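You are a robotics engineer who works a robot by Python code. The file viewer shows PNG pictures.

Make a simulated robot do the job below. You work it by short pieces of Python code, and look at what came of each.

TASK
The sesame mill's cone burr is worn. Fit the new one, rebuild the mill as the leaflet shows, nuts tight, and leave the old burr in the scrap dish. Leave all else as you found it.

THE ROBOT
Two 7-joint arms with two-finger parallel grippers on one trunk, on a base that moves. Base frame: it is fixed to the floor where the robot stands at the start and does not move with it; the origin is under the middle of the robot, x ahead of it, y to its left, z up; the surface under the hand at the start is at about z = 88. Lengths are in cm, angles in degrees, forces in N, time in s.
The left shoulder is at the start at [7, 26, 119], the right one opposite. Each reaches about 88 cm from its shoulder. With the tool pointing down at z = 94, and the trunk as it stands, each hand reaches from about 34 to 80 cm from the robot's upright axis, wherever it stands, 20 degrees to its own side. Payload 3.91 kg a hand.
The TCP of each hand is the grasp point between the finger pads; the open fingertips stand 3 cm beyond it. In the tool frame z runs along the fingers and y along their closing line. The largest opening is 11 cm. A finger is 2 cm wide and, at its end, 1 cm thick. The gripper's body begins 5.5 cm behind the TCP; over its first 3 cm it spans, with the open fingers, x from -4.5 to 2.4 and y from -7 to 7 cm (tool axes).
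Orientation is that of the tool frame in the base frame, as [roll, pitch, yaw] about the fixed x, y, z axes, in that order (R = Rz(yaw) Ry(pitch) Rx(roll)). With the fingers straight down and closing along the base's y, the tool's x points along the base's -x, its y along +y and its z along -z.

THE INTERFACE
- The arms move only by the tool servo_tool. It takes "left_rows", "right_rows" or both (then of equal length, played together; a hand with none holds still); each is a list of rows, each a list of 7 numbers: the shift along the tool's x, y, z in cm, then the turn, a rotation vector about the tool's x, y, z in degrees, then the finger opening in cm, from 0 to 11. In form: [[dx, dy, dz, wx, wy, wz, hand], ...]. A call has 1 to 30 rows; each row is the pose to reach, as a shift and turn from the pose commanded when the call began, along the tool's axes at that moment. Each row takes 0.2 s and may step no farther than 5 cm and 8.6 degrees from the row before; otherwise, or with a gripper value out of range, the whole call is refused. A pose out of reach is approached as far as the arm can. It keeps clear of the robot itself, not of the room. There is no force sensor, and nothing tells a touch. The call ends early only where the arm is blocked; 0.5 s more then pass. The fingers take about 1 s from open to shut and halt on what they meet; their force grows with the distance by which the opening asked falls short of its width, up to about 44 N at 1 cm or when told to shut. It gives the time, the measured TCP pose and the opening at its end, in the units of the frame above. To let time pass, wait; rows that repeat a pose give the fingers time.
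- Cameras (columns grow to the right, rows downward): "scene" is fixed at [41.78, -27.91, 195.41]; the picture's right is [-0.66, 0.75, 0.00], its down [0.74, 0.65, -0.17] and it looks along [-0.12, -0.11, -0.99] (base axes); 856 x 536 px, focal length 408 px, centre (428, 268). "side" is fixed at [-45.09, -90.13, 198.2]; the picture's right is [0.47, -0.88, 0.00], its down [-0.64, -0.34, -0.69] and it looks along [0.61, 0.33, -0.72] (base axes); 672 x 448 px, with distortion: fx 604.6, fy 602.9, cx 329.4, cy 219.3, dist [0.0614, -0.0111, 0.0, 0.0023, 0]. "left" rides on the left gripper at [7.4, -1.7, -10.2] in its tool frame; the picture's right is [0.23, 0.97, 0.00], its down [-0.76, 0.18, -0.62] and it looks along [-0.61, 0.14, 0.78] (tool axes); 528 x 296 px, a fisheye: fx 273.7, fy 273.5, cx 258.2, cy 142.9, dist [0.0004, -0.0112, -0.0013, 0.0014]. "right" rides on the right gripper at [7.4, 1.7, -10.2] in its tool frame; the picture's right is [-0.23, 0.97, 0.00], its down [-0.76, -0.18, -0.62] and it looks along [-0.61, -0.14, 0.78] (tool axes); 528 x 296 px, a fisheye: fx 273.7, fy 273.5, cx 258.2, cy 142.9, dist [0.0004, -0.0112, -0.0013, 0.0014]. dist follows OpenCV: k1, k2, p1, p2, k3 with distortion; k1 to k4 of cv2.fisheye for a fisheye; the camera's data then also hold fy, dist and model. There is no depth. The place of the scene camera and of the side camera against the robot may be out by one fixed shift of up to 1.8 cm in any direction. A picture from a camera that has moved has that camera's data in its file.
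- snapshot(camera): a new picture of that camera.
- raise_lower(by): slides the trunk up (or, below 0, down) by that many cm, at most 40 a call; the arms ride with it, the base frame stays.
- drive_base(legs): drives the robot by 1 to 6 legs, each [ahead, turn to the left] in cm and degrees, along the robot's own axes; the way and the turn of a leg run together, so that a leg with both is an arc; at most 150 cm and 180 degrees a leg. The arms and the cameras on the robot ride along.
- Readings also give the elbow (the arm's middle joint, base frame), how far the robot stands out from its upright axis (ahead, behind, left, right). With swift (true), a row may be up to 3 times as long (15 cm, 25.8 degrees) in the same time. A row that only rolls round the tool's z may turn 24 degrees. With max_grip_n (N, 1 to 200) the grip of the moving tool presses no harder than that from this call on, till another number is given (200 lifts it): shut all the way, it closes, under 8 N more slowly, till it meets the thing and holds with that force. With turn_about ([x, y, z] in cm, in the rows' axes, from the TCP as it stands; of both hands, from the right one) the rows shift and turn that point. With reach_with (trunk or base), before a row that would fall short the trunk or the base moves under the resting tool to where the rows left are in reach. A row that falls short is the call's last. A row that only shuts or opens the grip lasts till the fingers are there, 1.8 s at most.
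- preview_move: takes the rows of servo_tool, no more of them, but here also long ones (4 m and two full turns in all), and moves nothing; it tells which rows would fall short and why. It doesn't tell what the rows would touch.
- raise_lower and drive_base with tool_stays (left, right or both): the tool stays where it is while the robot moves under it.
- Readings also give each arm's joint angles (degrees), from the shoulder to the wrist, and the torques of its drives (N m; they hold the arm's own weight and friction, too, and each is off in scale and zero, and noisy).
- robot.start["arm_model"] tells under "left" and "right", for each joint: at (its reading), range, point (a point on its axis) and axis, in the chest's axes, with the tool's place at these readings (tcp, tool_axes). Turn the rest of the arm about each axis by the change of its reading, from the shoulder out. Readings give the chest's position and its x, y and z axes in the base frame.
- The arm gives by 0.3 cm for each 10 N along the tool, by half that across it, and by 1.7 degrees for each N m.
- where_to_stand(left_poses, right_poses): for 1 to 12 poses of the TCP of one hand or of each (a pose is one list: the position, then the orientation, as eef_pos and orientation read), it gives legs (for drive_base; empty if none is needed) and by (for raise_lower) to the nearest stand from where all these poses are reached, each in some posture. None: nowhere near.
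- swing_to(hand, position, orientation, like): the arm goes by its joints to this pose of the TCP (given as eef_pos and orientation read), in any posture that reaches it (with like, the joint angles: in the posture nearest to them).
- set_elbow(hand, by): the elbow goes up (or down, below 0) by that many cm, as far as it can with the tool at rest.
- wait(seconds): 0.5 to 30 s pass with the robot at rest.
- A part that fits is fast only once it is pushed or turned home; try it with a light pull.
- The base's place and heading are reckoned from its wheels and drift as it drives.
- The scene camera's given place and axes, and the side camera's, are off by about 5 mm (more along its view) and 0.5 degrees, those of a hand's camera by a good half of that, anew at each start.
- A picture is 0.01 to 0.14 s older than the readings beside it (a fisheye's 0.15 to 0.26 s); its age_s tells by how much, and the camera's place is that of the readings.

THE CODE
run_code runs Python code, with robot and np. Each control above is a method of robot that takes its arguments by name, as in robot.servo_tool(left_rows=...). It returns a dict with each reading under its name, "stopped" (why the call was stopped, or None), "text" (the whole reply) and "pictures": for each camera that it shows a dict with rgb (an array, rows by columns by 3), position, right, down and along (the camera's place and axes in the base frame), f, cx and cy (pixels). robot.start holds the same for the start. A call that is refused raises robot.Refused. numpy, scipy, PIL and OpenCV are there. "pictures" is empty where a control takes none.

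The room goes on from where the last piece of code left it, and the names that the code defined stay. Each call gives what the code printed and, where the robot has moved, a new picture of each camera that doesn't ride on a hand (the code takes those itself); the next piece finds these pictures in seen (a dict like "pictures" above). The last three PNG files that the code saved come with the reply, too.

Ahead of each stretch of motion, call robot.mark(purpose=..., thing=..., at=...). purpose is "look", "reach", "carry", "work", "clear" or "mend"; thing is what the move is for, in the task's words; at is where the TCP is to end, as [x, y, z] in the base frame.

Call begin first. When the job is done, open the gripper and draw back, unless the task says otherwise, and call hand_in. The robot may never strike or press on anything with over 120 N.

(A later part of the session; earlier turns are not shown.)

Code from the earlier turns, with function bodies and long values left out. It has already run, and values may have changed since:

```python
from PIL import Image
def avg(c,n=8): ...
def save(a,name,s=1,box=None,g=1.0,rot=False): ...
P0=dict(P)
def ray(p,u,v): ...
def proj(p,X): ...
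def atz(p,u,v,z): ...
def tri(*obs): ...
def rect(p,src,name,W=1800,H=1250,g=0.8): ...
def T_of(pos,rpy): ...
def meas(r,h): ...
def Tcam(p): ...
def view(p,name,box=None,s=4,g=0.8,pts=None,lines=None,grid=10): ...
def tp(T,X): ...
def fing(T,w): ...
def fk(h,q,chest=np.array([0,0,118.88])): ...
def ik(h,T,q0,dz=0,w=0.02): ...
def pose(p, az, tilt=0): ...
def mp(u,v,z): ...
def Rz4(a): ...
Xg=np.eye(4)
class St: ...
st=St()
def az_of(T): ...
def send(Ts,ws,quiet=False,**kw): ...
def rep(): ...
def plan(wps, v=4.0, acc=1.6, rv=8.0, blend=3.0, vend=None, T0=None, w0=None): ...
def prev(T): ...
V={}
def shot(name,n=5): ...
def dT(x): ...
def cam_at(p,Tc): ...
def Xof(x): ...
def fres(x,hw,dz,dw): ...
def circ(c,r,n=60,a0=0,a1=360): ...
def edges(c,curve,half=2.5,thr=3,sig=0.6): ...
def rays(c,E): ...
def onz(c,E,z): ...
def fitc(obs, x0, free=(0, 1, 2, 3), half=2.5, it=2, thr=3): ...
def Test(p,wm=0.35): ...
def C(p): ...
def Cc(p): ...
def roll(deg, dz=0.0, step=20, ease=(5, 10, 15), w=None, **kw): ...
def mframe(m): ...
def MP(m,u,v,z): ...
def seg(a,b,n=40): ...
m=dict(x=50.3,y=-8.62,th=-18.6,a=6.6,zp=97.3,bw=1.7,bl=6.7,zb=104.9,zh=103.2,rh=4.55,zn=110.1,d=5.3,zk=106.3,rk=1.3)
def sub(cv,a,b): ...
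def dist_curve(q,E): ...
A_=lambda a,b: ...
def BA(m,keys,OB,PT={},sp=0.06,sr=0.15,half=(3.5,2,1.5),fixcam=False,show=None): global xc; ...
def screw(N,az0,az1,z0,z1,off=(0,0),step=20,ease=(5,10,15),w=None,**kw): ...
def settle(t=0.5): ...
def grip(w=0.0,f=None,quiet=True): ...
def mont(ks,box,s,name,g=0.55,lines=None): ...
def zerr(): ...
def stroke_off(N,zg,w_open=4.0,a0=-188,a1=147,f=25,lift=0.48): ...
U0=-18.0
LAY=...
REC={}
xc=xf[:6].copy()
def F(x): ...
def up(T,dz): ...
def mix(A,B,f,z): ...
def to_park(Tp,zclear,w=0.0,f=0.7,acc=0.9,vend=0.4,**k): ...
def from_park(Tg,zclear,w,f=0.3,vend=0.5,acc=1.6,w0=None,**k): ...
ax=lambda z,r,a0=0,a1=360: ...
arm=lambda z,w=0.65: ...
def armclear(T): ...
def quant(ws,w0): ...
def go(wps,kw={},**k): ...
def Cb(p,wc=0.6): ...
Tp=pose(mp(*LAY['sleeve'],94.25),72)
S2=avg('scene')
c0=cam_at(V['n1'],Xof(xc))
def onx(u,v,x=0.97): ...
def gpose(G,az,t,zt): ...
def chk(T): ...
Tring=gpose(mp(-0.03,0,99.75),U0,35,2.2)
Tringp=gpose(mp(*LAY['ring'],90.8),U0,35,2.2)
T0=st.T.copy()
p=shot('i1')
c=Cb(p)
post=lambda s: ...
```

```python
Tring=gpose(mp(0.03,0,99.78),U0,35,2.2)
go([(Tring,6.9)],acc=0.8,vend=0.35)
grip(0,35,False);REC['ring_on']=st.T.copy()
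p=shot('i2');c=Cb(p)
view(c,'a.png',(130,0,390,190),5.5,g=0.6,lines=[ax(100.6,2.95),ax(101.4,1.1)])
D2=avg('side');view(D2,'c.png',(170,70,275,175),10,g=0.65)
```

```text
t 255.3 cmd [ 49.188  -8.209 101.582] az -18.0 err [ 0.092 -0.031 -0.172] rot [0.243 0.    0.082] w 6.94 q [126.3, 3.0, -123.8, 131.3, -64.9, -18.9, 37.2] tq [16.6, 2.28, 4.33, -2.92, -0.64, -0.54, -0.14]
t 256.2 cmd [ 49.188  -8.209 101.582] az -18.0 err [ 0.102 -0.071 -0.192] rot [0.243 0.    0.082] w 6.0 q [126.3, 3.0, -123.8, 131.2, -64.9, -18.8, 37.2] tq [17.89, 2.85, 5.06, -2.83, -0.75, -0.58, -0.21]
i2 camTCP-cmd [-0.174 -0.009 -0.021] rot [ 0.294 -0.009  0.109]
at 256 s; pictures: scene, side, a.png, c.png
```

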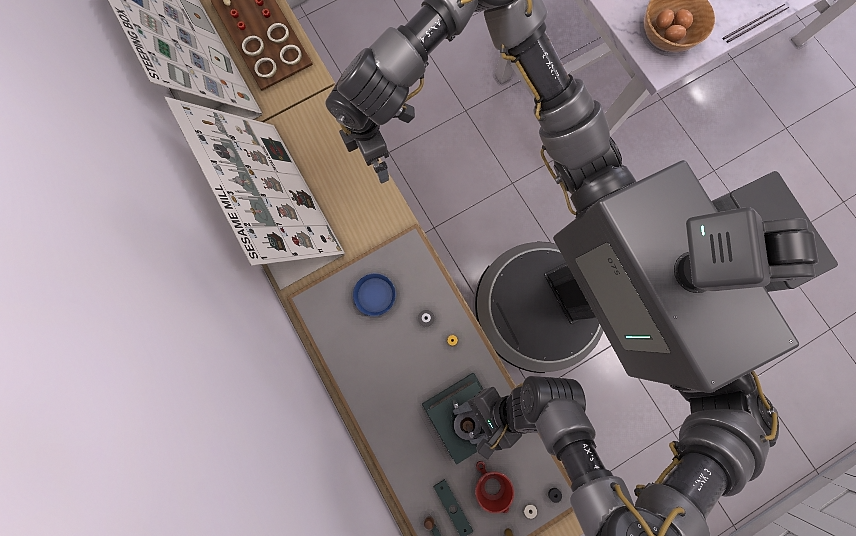

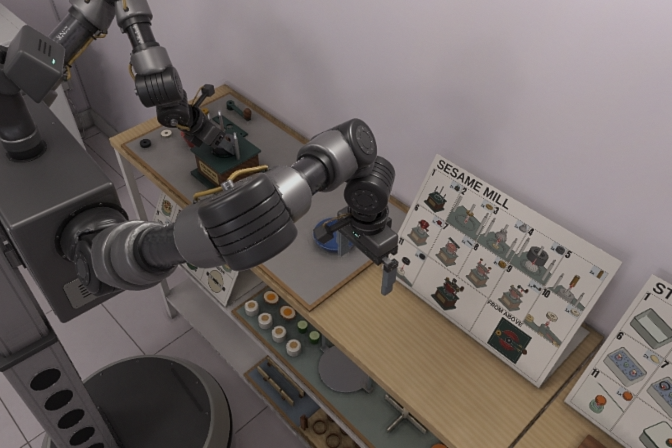

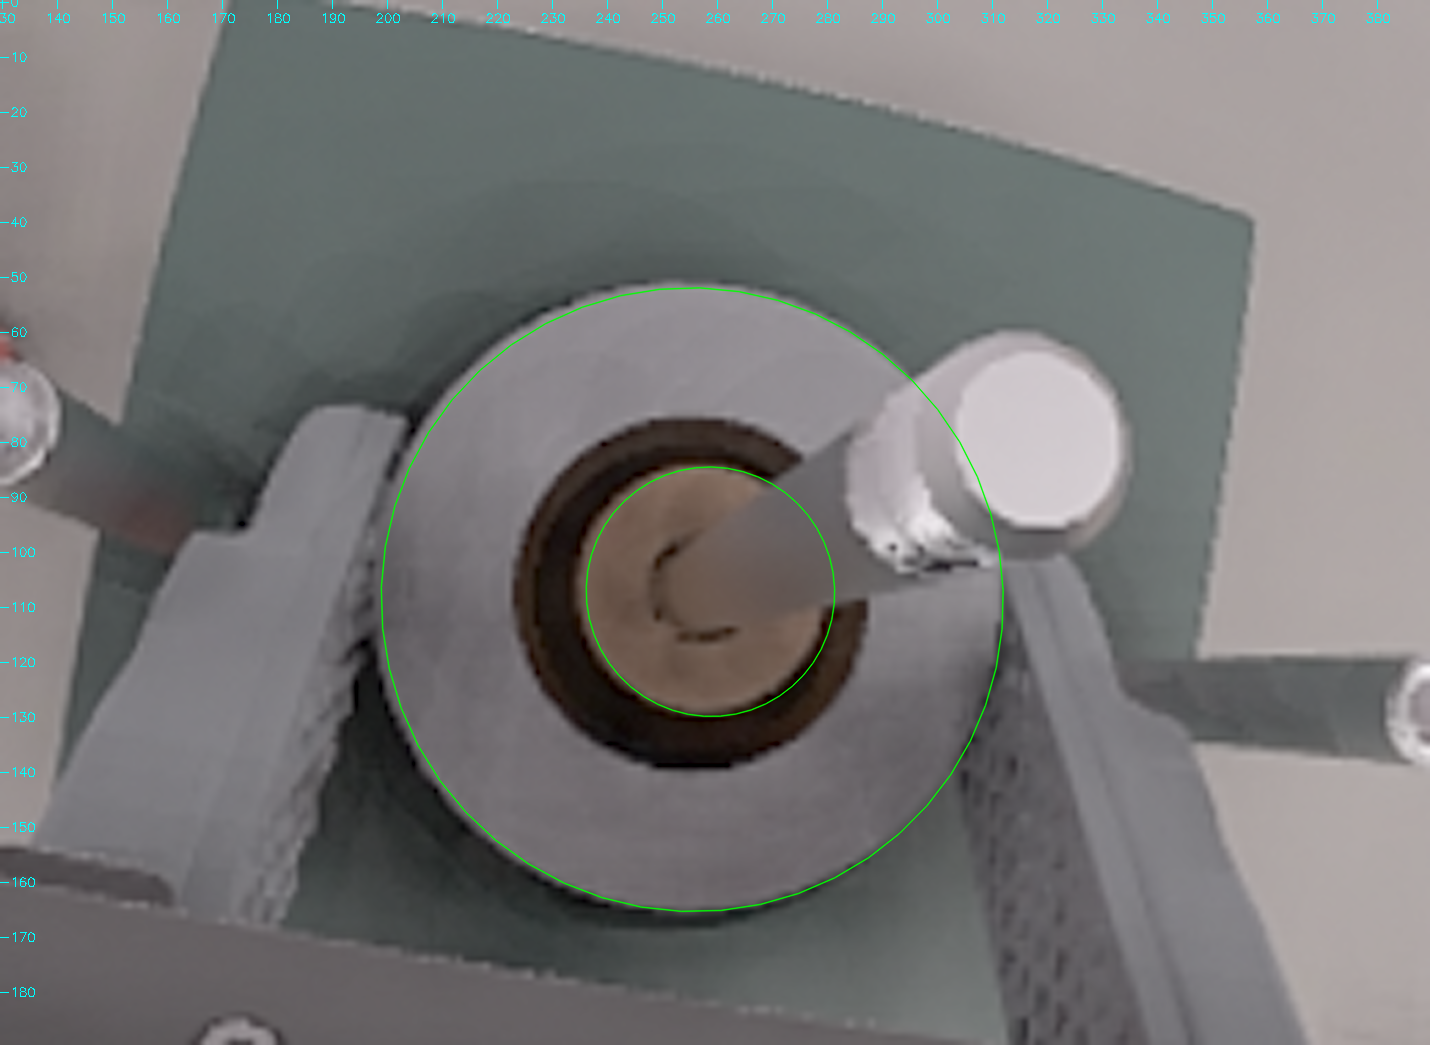

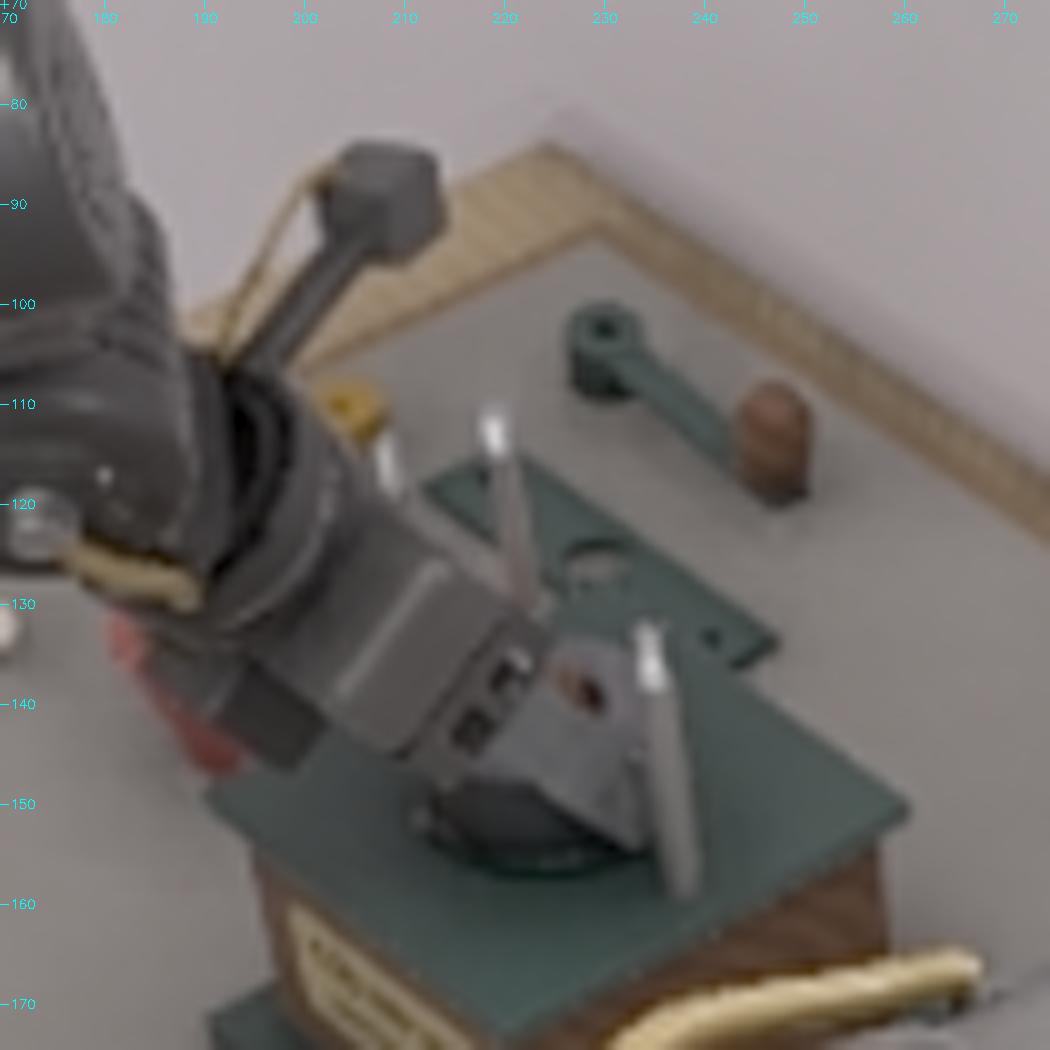

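```python
Tp=gpose(mp(*LAY['ring'],90.75),U0,35,2.2)
robot.mark(purpose='carry',thing='ring burr',at=F(Tp[:3,3]))
T0=st.T.copy()
go([(up(T0,16.5),0),(mix(T0,Tp,0.85,T0[2,3]+15),0),(up(Tp,10),0),(Tp,0)],blend=2,acc=0.5,vend=0.3)
print(zerr());p=shot('i3');mont(['i2','i3'],(160,30,350,190),5,'a.png',g=0.6)
S2=avg('scene');view(S2,'b.png',(425,385,505,465),13,g=0.65)
```

```text
t 261.6 cmd [ 46.605 -25.771  92.552] az -18.0 err [-0.085 -0.009 -0.182] rot [0.243 0.    0.082] w 5.99 q [107.5, -18.8, -120.8, 94.2, -68.8, -17.0, 28.1] tq [19.35, 4.27, 5.73, -3.74, -0.54, -0.72, -0.19]
-0.07550025931216453
i3 camTCP-cmd [-0.148  0.138 -0.069] rot [ 0.218 -0.014  0.091]
at 262 s; pictures: scene, side, a.png, b.png
```

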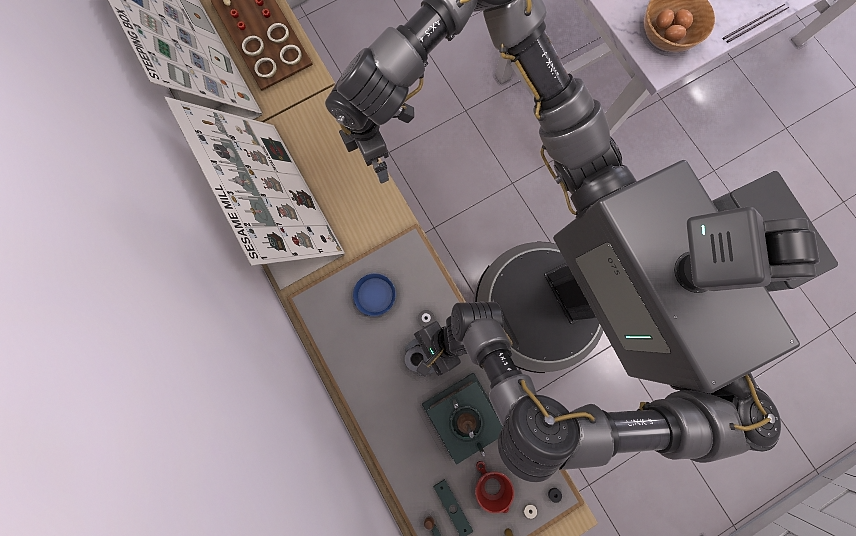

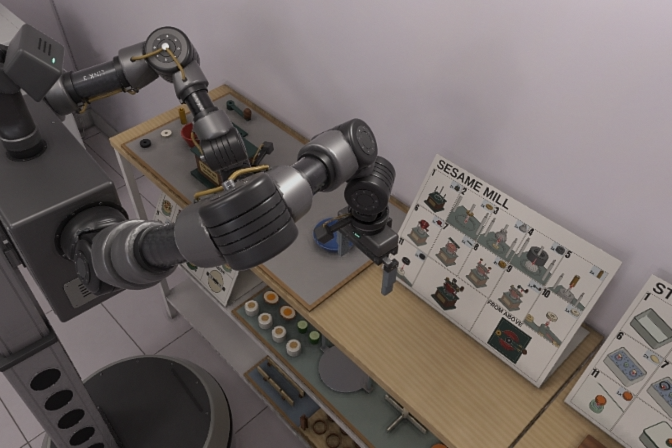

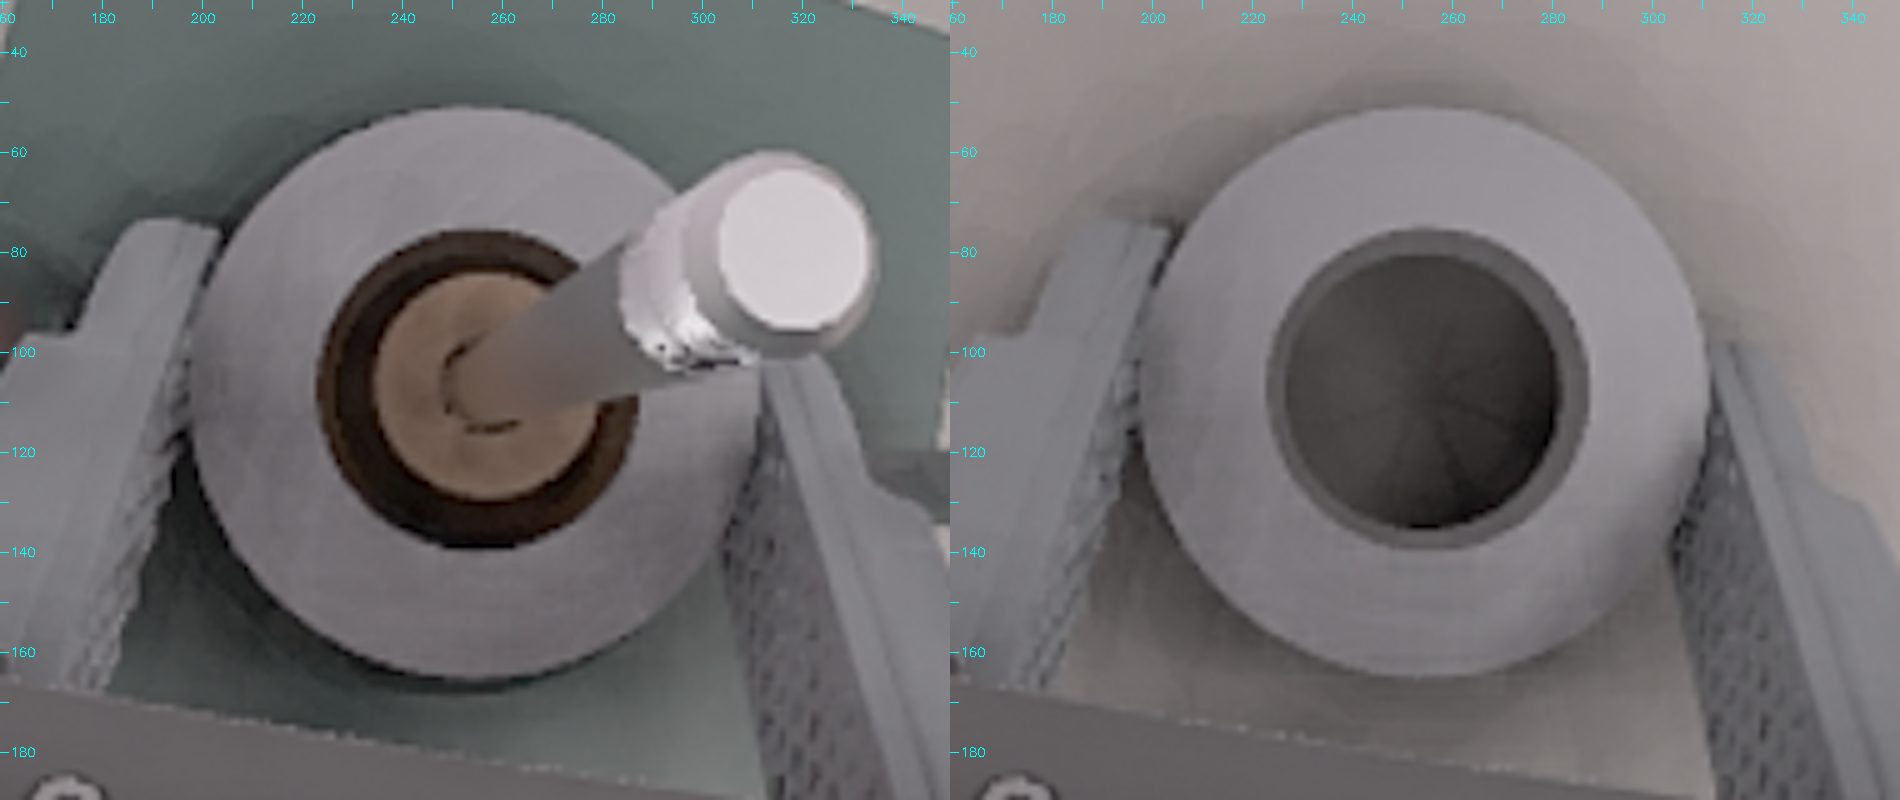

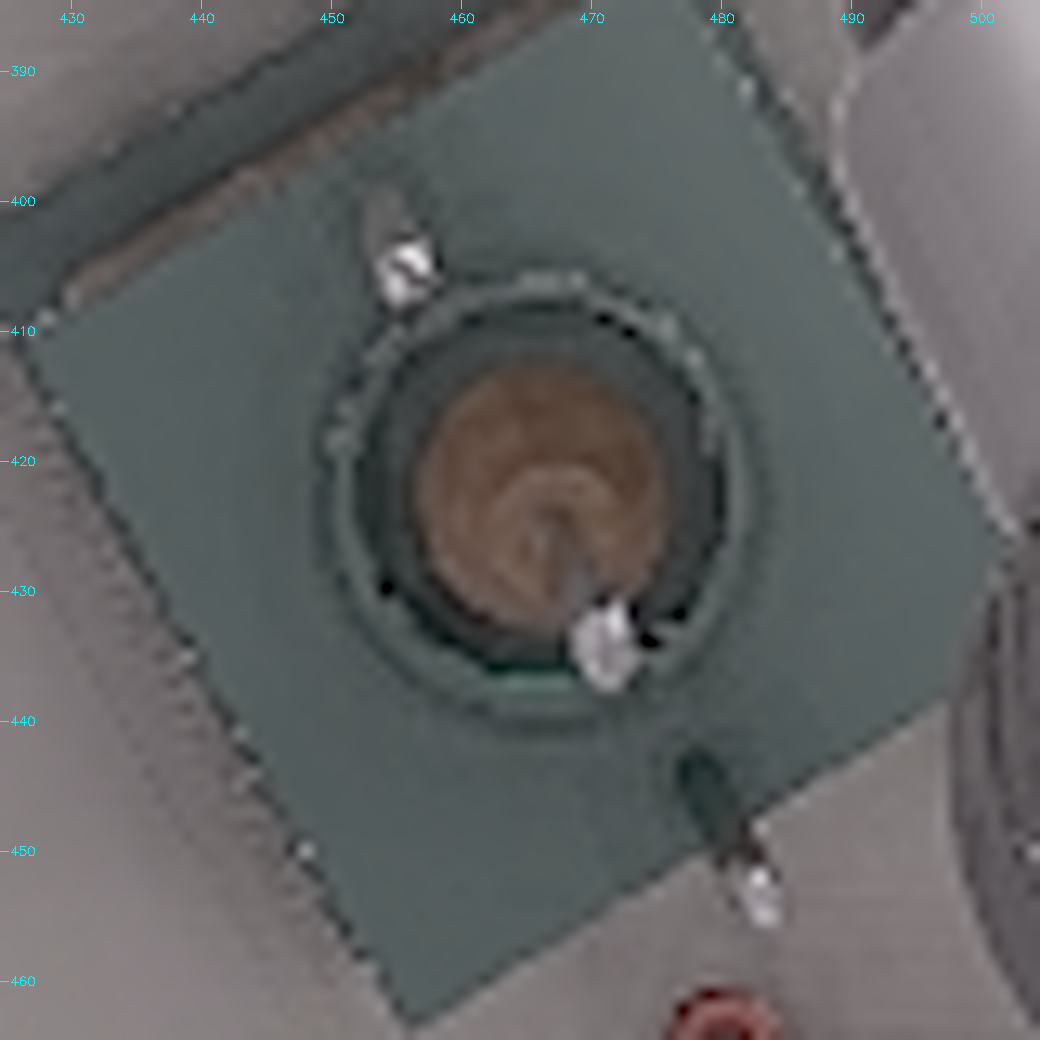

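```python
e0=zerr()
send([up(st.T,-0.12),up(st.T,-0.25)],[0,0]);e=zerr();print(e0,e)
if e-e0<0.06:
    e0=e;send([up(st.T,-0.12),up(st.T,-0.25)],[0,0]);e=zerr();print(e)
shot('i4')
view(Cb(V['a6']),'a.png',(45,15,105,65),18,g=0.8)
view(V['r4'],'b.png',(140,140,200,180),18,g=0.8)
```

```text
t 262.0 cmd [ 46.605 -25.771  92.302] az -18.0 err [-0.075 -0.019  0.068] rot [ 0.3 -0.  -0. ] w 5.99 q [107.5, -18.9, -120.9, 94.1, -68.8, -17.1, 28.1] tq [17.08, 3.24, 5.07, -2.34, -0.53, -0.27, -0.09]
-0.07550025931216453 0.17035226591674757
i4 camTCP-cmd [-0.144  0.133  0.173] rot [0.193 0.062 0.048]
at 262 s; pictures: scene, side, a.png, b.png
```

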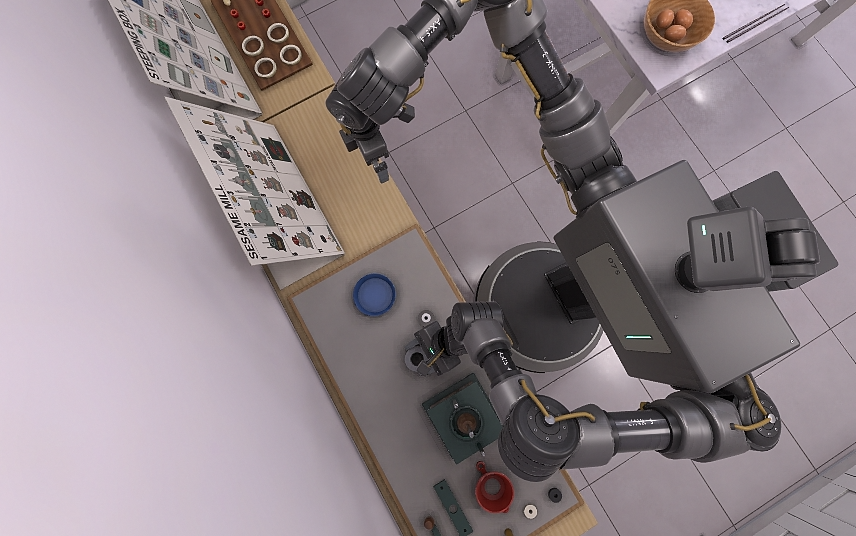

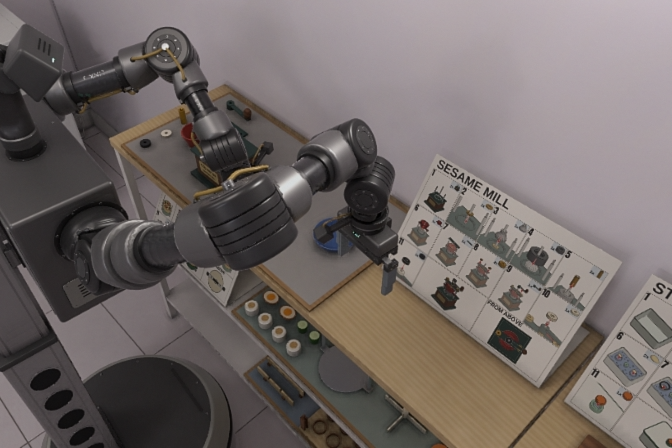

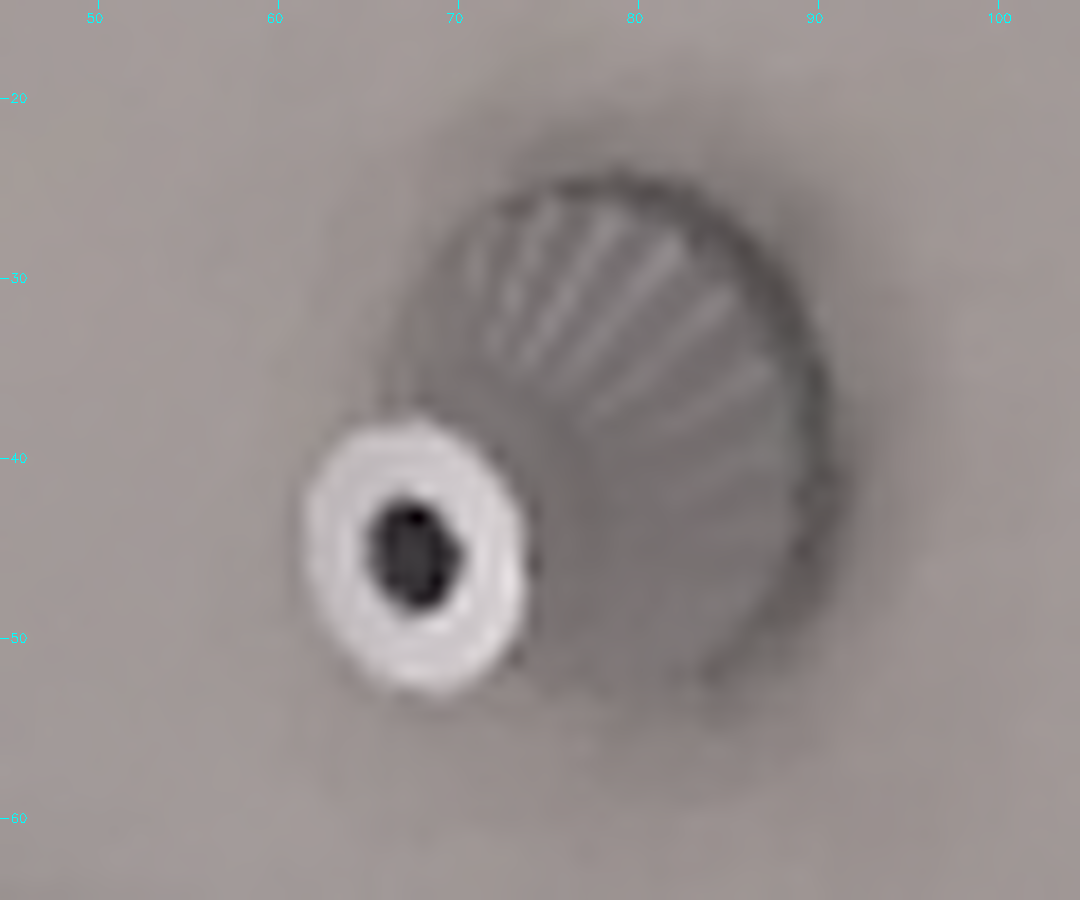

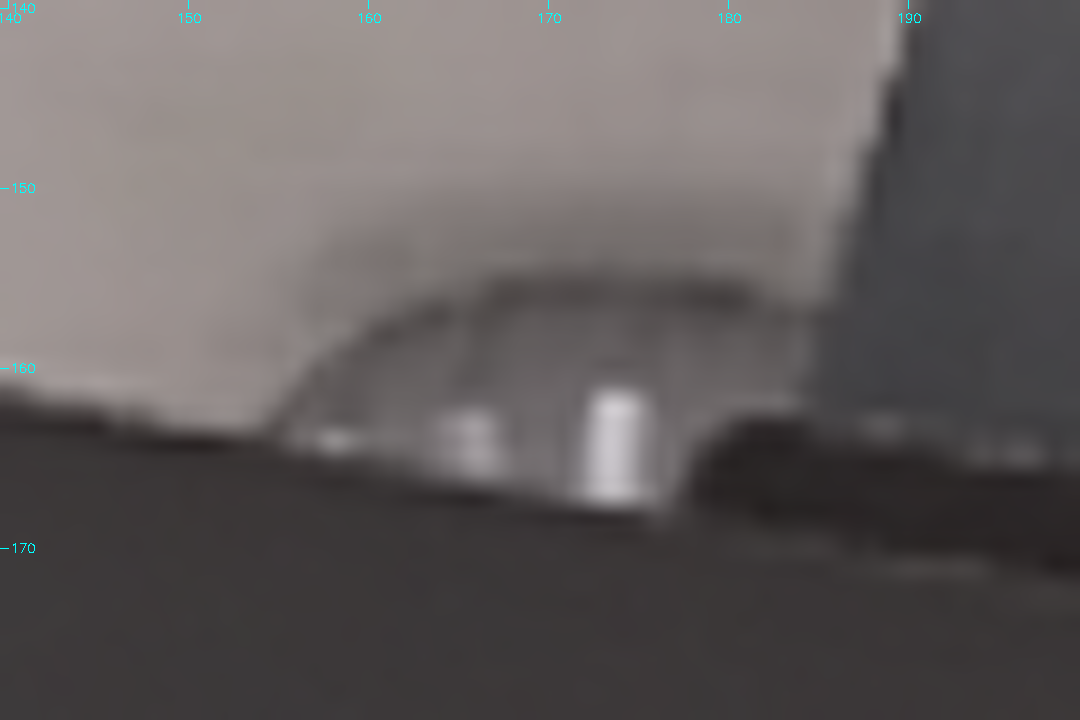

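```python
c=Cb(V['a6'])
print(tri((c,67.6,45.4),(cam_at(P0['scene'],Tcam(P0['scene'])),425.75,317.25)))
ims=[]
for h in (3.0,3.3):
    t=atz(c,67.6,45.4,88.8+h);print(t)
    ls=[circ(t,1.1),circ(t-[0,0,1.0],1.1),circ([t[0],t[1],88.8],2.2)]
    ims.append(view(c,None,(55,18,100,62),18,g=0.8,lines=ls))
Image.fromarray(np.hstack(ims)).save('a.png')
L0=cam_at(P0['left'],Tcam(P0['left'])@np.linalg.inv(Xg)@Xof(xc))
ims=[]
for h in (3.0,3.3):
    t=atz(L0,33.1,55.0,88.8+h);print(t)
    ls=[circ(t,1.1),circ(t-[0,0,1.0],1.1),circ([t[0],t[1],88.8],2.2)]
    ims.append(view(L0,None,(20,26,65,70),18,g=0.8,lines=ls))
Image.fromarray(np.hstack(ims)).save('b.png')
```

```text
(array([ 38.675, -31.494,  91.433]), [0.1, 0.1])
[ 38.83  -31.198  91.8  ]
[ 38.876 -30.946  92.1  ]
[ 38.58  -31.136  91.8  ]
[ 38.433 -30.842  92.1  ]
at 262 s; pictures: a.png, b.png
```

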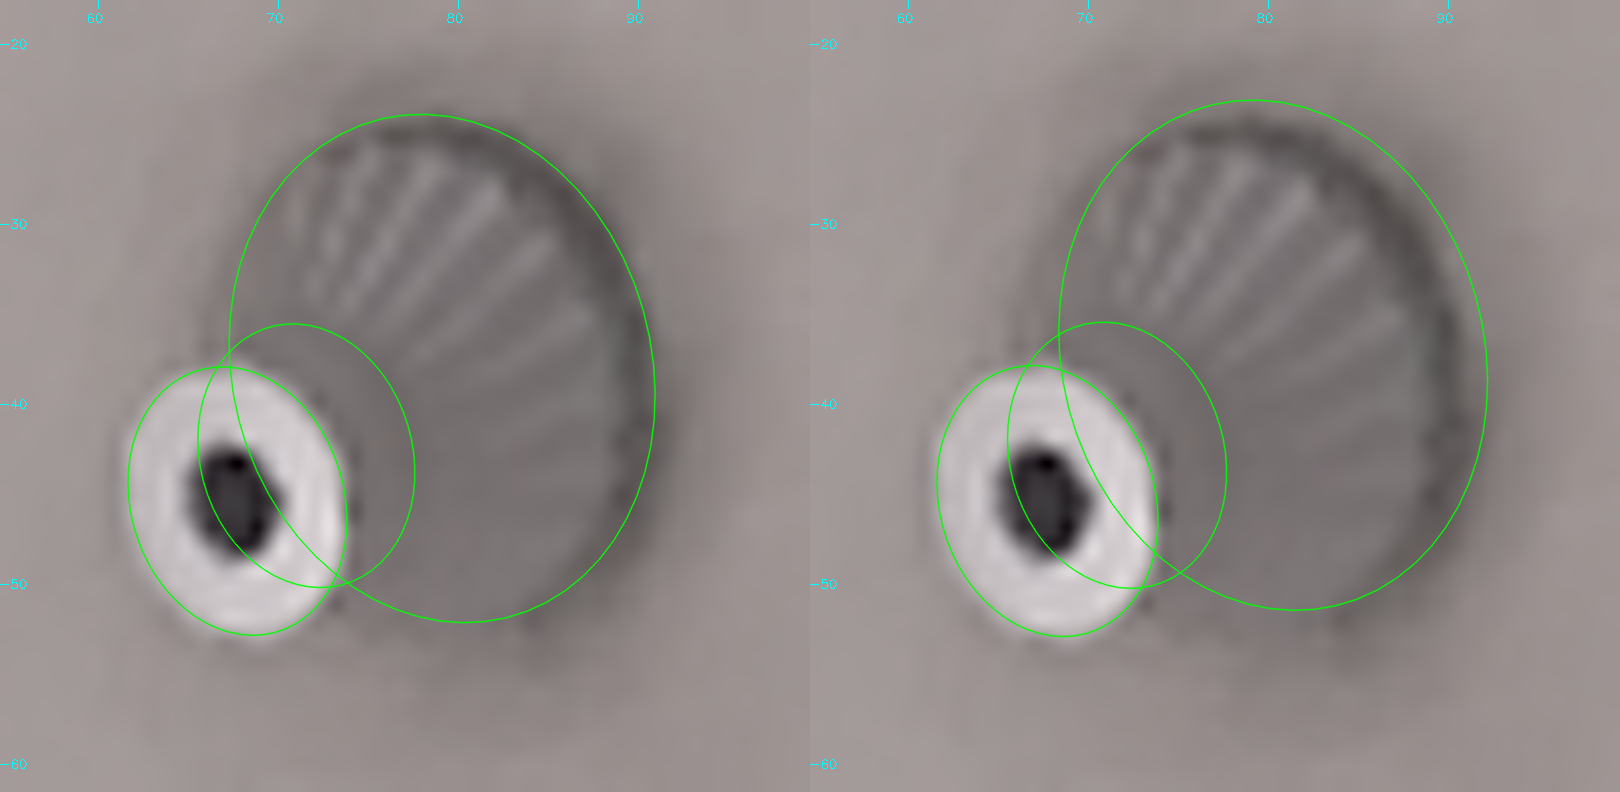

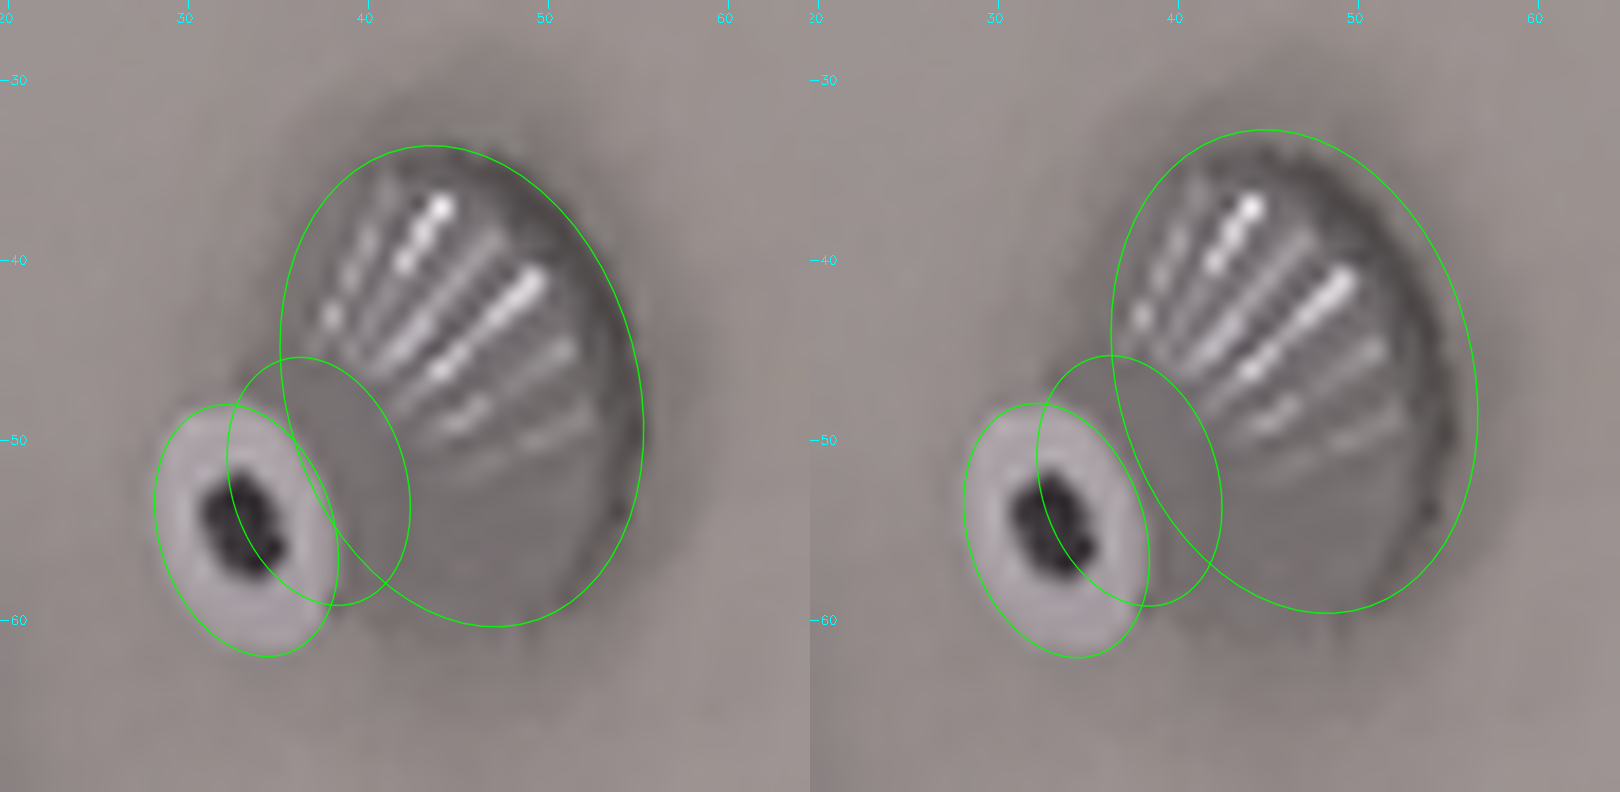

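```python
c6,c1=Cb(V['a6']),Cb(V['a1'])
view(c6,'a.png',(10,70,85,145),12,g=0.8,lines=[circ([43.2,-45.0,90.9],5.4),circ([43.2,-45.0,89.2],4.3)])
view(c1,'b.png',(5,0,80,60),12,g=0.8,lines=[circ([43.2,-45.0,90.9],5.4),circ([43.2,-45.0,89.2],4.3)])
for t in (25,30,35):
    for az in (-50,-65):
        T=gpose([42.8,-44.0,92.2],az,t,2.3);print(t,az,chk(T),prev(T)[:120],chk(up(T,8)),prev(up(T,8))[:120])
for az in (-18,-35,-50):
    T=gpose([38.8,-31.2,91.8],az,25,2.3);print(az,chk(T),prev(T)[:120],armclear(T)[2])
```

```text
25 -50 (array([ 86., -23., -85.,  56., -71., -25., -46.]), np.float64(2.39)) left hand would fall short: row 1 (row 1: joint 2 at its end (1 is at the shoulder); short by 4.9 cm and 9.0 degrees; no (array([101., -23., -91.,  59., -71., -10., -36.]), np.float64(2.54)) left hand would fall short: row 1 (row 1: joint 2, 5 at its end (1 is at the shoulder); short by 5.8 cm and 9.0 degrees;
25 -65 (array([ 88., -23., -87.,  53., -68., -17., -61.]), np.float64(1.13)) left hand would fall short: row 1 (row 1: joint 2 at its end (1 is at the shoulder); short by 1.9 cm and 5.0 degrees; no (array([102., -23., -93.,  56., -67.,  -2., -51.]), np.float64(1.24)) left hand would fall short: row 1 (row 1: joint 2 at its end (1 is at the shoulder); short by 2.5 cm and 6.0 degrees; no
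30 -50 (array([ 84., -23., -82.,  58., -71., -33., -47.]), np.float64(1.48)) left hand would fall short: row 1 (row 1: joint 2 at its end (1 is at the shoulder); short by 3.4 cm and 6.0 degrees; no (array([ 99., -23., -88.,  61., -72., -17., -36.]), np.float64(1.68)) left hand would fall short: row 1 (row 1: joint 2 at its end (1 is at the shoulder); short by 4.3 cm and 6.0 degrees; no
30 -65 (array([ 91., -23., -95.,  57., -62., -14., -54.]), np.float64(0.0)) every row is in reach (array([100., -23., -91.,  58., -67.,  -9., -51.]), np.float64(0.05)) every row is in reach
35 -50 (array([ 81., -23., -80.,  60., -70., -41., -48.]), np.float64(0.61)) left hand would fall short: row 1 (row 1: joint 2 at its end (1 is at the shoulder); short by 1.4 cm and 2.0 degrees; no (array([ 97., -23., -86.,  63., -72., -25., -35.]), np.float64(0.9)) left hand would fall short: row 1 (row 1: joint 2 at its end (1 is at the shoulder); short by 2.4 cm and 4.0 degrees; no
35 -65 (array([  98.,  -22., -109.,   68.,  -49.,  -11.,  -41.]), np.float64(0.0)) every row is in reach (array([ 109.,  -21., -107.,   69.,  -52.,   -3.,  -36.]), np.float64(0.0)) every row is in reach
-18 (array([  99.,  -23., -101.,   84.,  -84.,  -13.,   22.]), np.float64(0.66)) left hand would fall short: row 1 (row 1: joint 2, 5 at its end (1 is at the shoulder); short by 1.3 cm and 1.0 degrees; 16.9
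-35 (array([ 108.,  -22., -111.,   92.,  -67.,   -9.,   11.]), np.float64(0.0)) every row is in reach 19.6
-50 (array([ 106.,  -16., -110.,   96.,  -62.,  -12.,   -5.]), np.float64(0.0)) every row is in reach 17.9
at 262 s; pictures: scene, side, a.png, b.png
```

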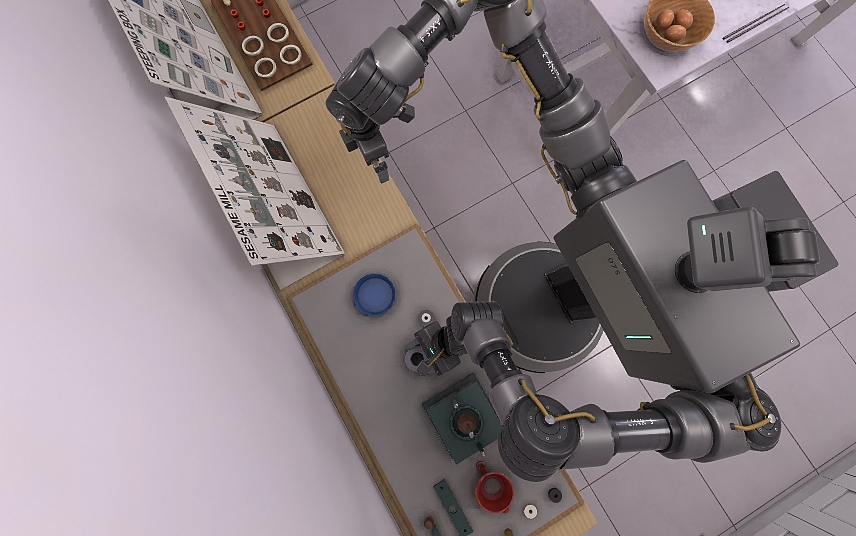

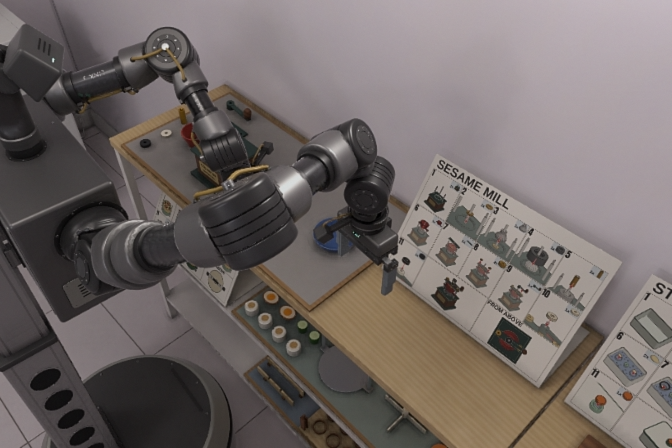

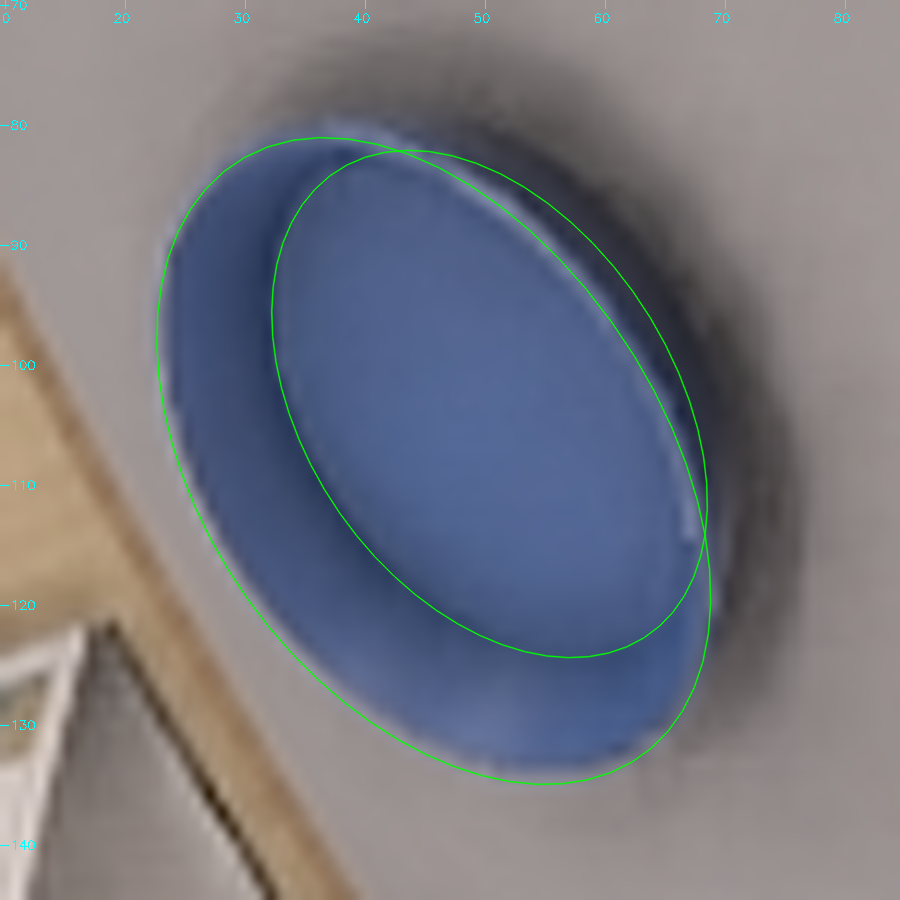

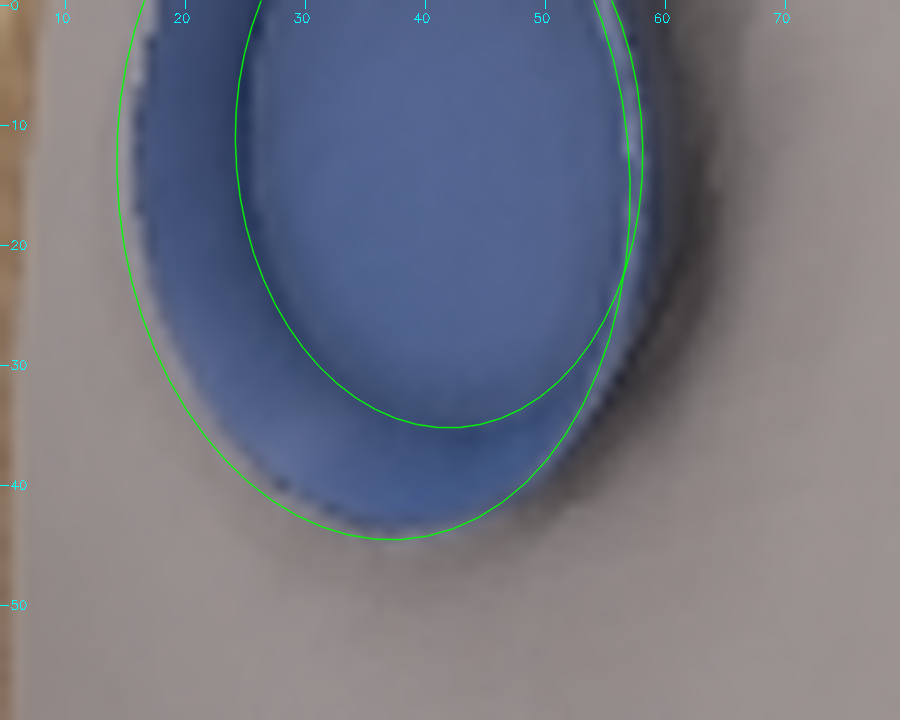

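```python
Td=gpose([42.9,-44.0,92.2],-78,33,2.42);print(chk(Td),prev(Td)[:120],armclear(Td)[2],chk(up(Td,8)),prev(up(Td,8))[:100])
robot.mark(purpose='clear',thing='ring burr',at=F(up(st.T,7)[:3,3]))
send([up(st.T,0.22)],[0],quiet=True);REC['ring_park']=st.T.copy()
grip(7.2)
Tc=gpose(mp(0.03,0,101.42),U0,33,2.42)
robot.mark(purpose='reach',thing='old cone burr',at=F(Tc[:3,3]))
T0=st.T.copy()
go([(up(T0,10),7.2),(mix(T0,Tc,0.2,114.5),4.5),(up(Tc,12.5),3.8),(Tc,3.8)],blend=2,vend=0.35)
p=shot('o1');c=Cb(p)
view(c,'a.png',(170,30,340,180),7,g=0.6,lines=[ax(101.4,1.1),ax(98.4,2.2)])
```

```text
(array([  99.,  -19., -111.,   66.,  -43.,   -2.,  -54.]), np.float64(0.0)) every row is in reach 15.4 (array([ 108.,  -19., -108.,   68.,  -46.,    5.,  -50.]), np.float64(0.0)) every row is in reach
t 267.3 cmd [ 49.135  -8.192 103.45 ] az -18.0 err [0.015 0.032 0.03 ] rot [-0.046  0.    -0.084] w 3.8 q [126.4, 6.9, -118.5, 130.6, -68.1, -13.9, 33.9] tq [16.68, 2.21, 5.0, -3.04, -0.5, -0.5, -0.13]
o1 camTCP-cmd [-0.097  0.006 -0.046] rot [-0.     0.11  -0.022]
at 267 s; pictures: scene, side, a.png
```

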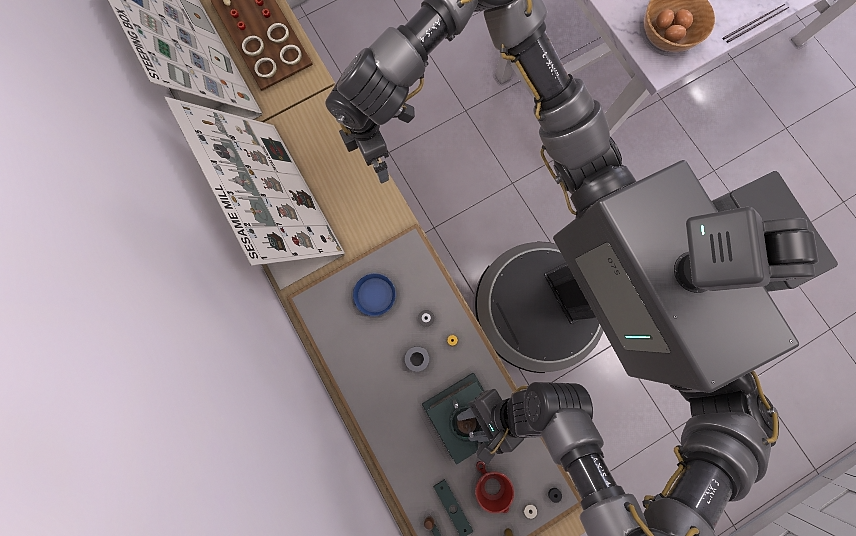

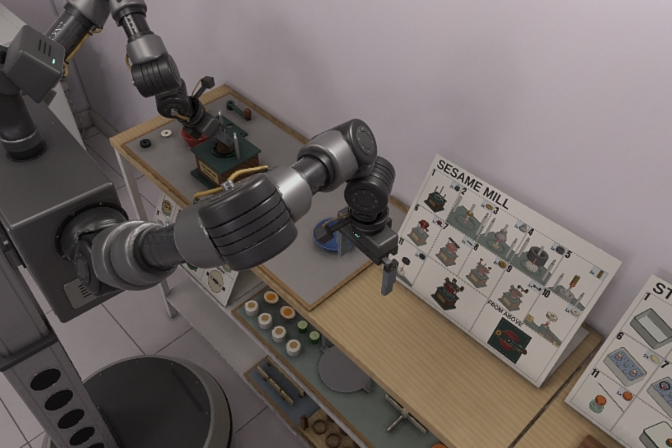

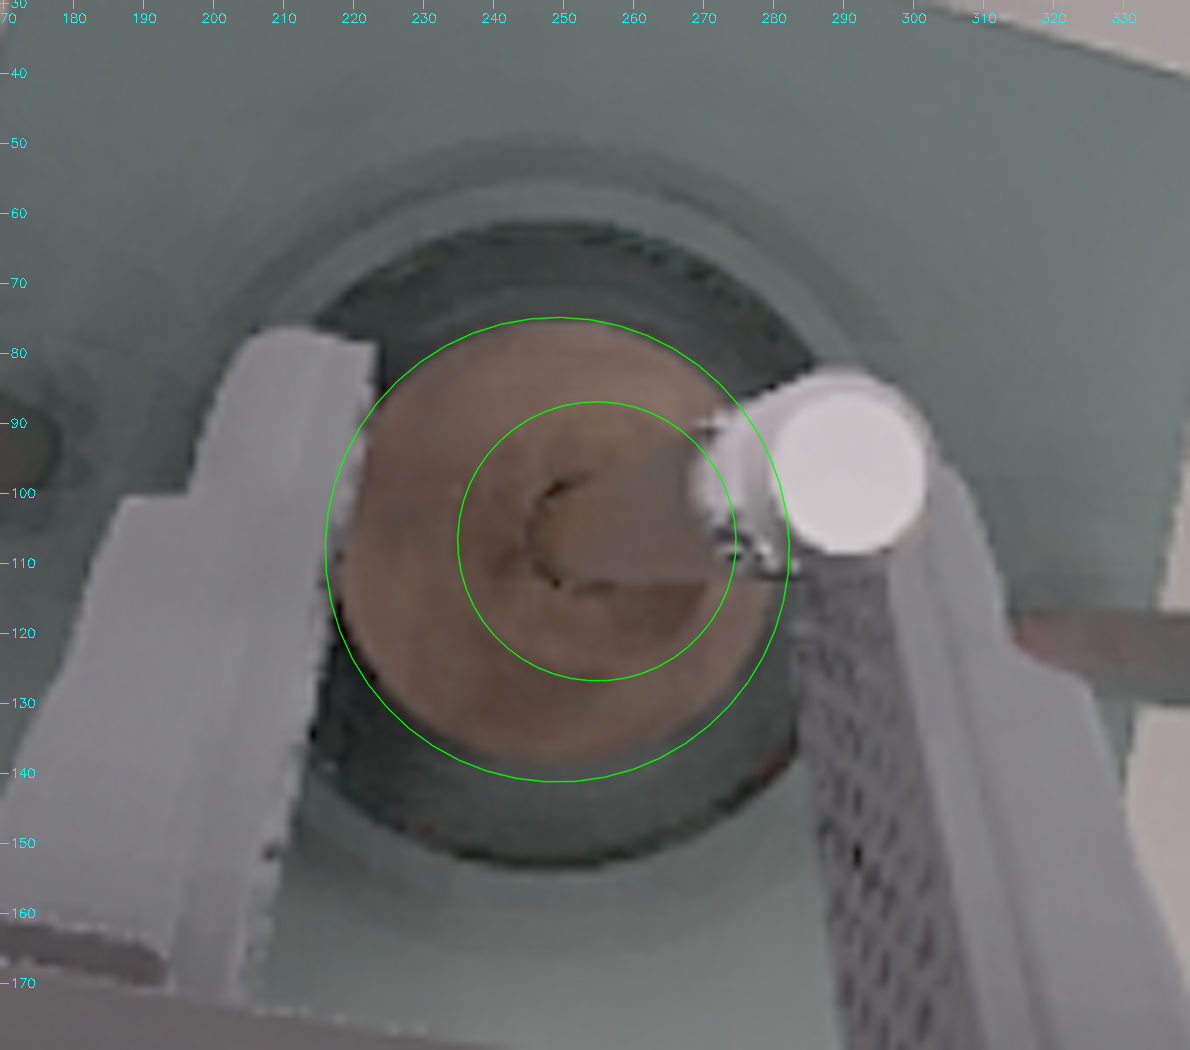

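```python
grip(0,30,False);REC['old_on']=st.T.copy();shot('o2')
robot.mark(purpose='carry',thing='old cone burr',at=F(Td[:3,3]))
go([(up(st.T,12.2),0)],v=1.6,acc=0.3,vend=0.5)
p=shot('o3');mont(['o2','o3'],(190,30,330,180),6.5,'a.png',g=0.6)
D2=avg('side');view(D2,'c.png',(180,80,275,175),11,g=0.65)
```

```text
t 268.4 cmd [ 49.135  -8.192 103.45 ] az -18.0 err [-0.035  0.062 -0.01 ] rot [0. 0. 0.] w 2.15 q [126.4, 6.8, -118.5, 130.6, -68.1, -13.9, 34.0] tq [16.72, 1.67, 5.12, -3.31, -0.47, -0.46, -0.12]
o2 camTCP-cmd [-0.271  0.065 -0.144] rot [ 0.116 -0.04  -0.108]
t 271.2 cmd [ 49.135  -8.192 115.65 ] az -18.0 err [ 0.015 -0.038 -0.14 ] rot [ 0.   0.1 -0. ] w 2.11 q [139.9, 12.9, -110.4, 125.6, -69.5, 5.0, 24.1] tq [15.93, 1.79, 5.42, -5.8, -0.48, -0.62, -0.2]
o3 camTCP-cmd [-0.134 -0.103 -0.134] rot [ 0.03   0.025 -0.089]
at 271 s; pictures: scene, side, a.png, c.png
```

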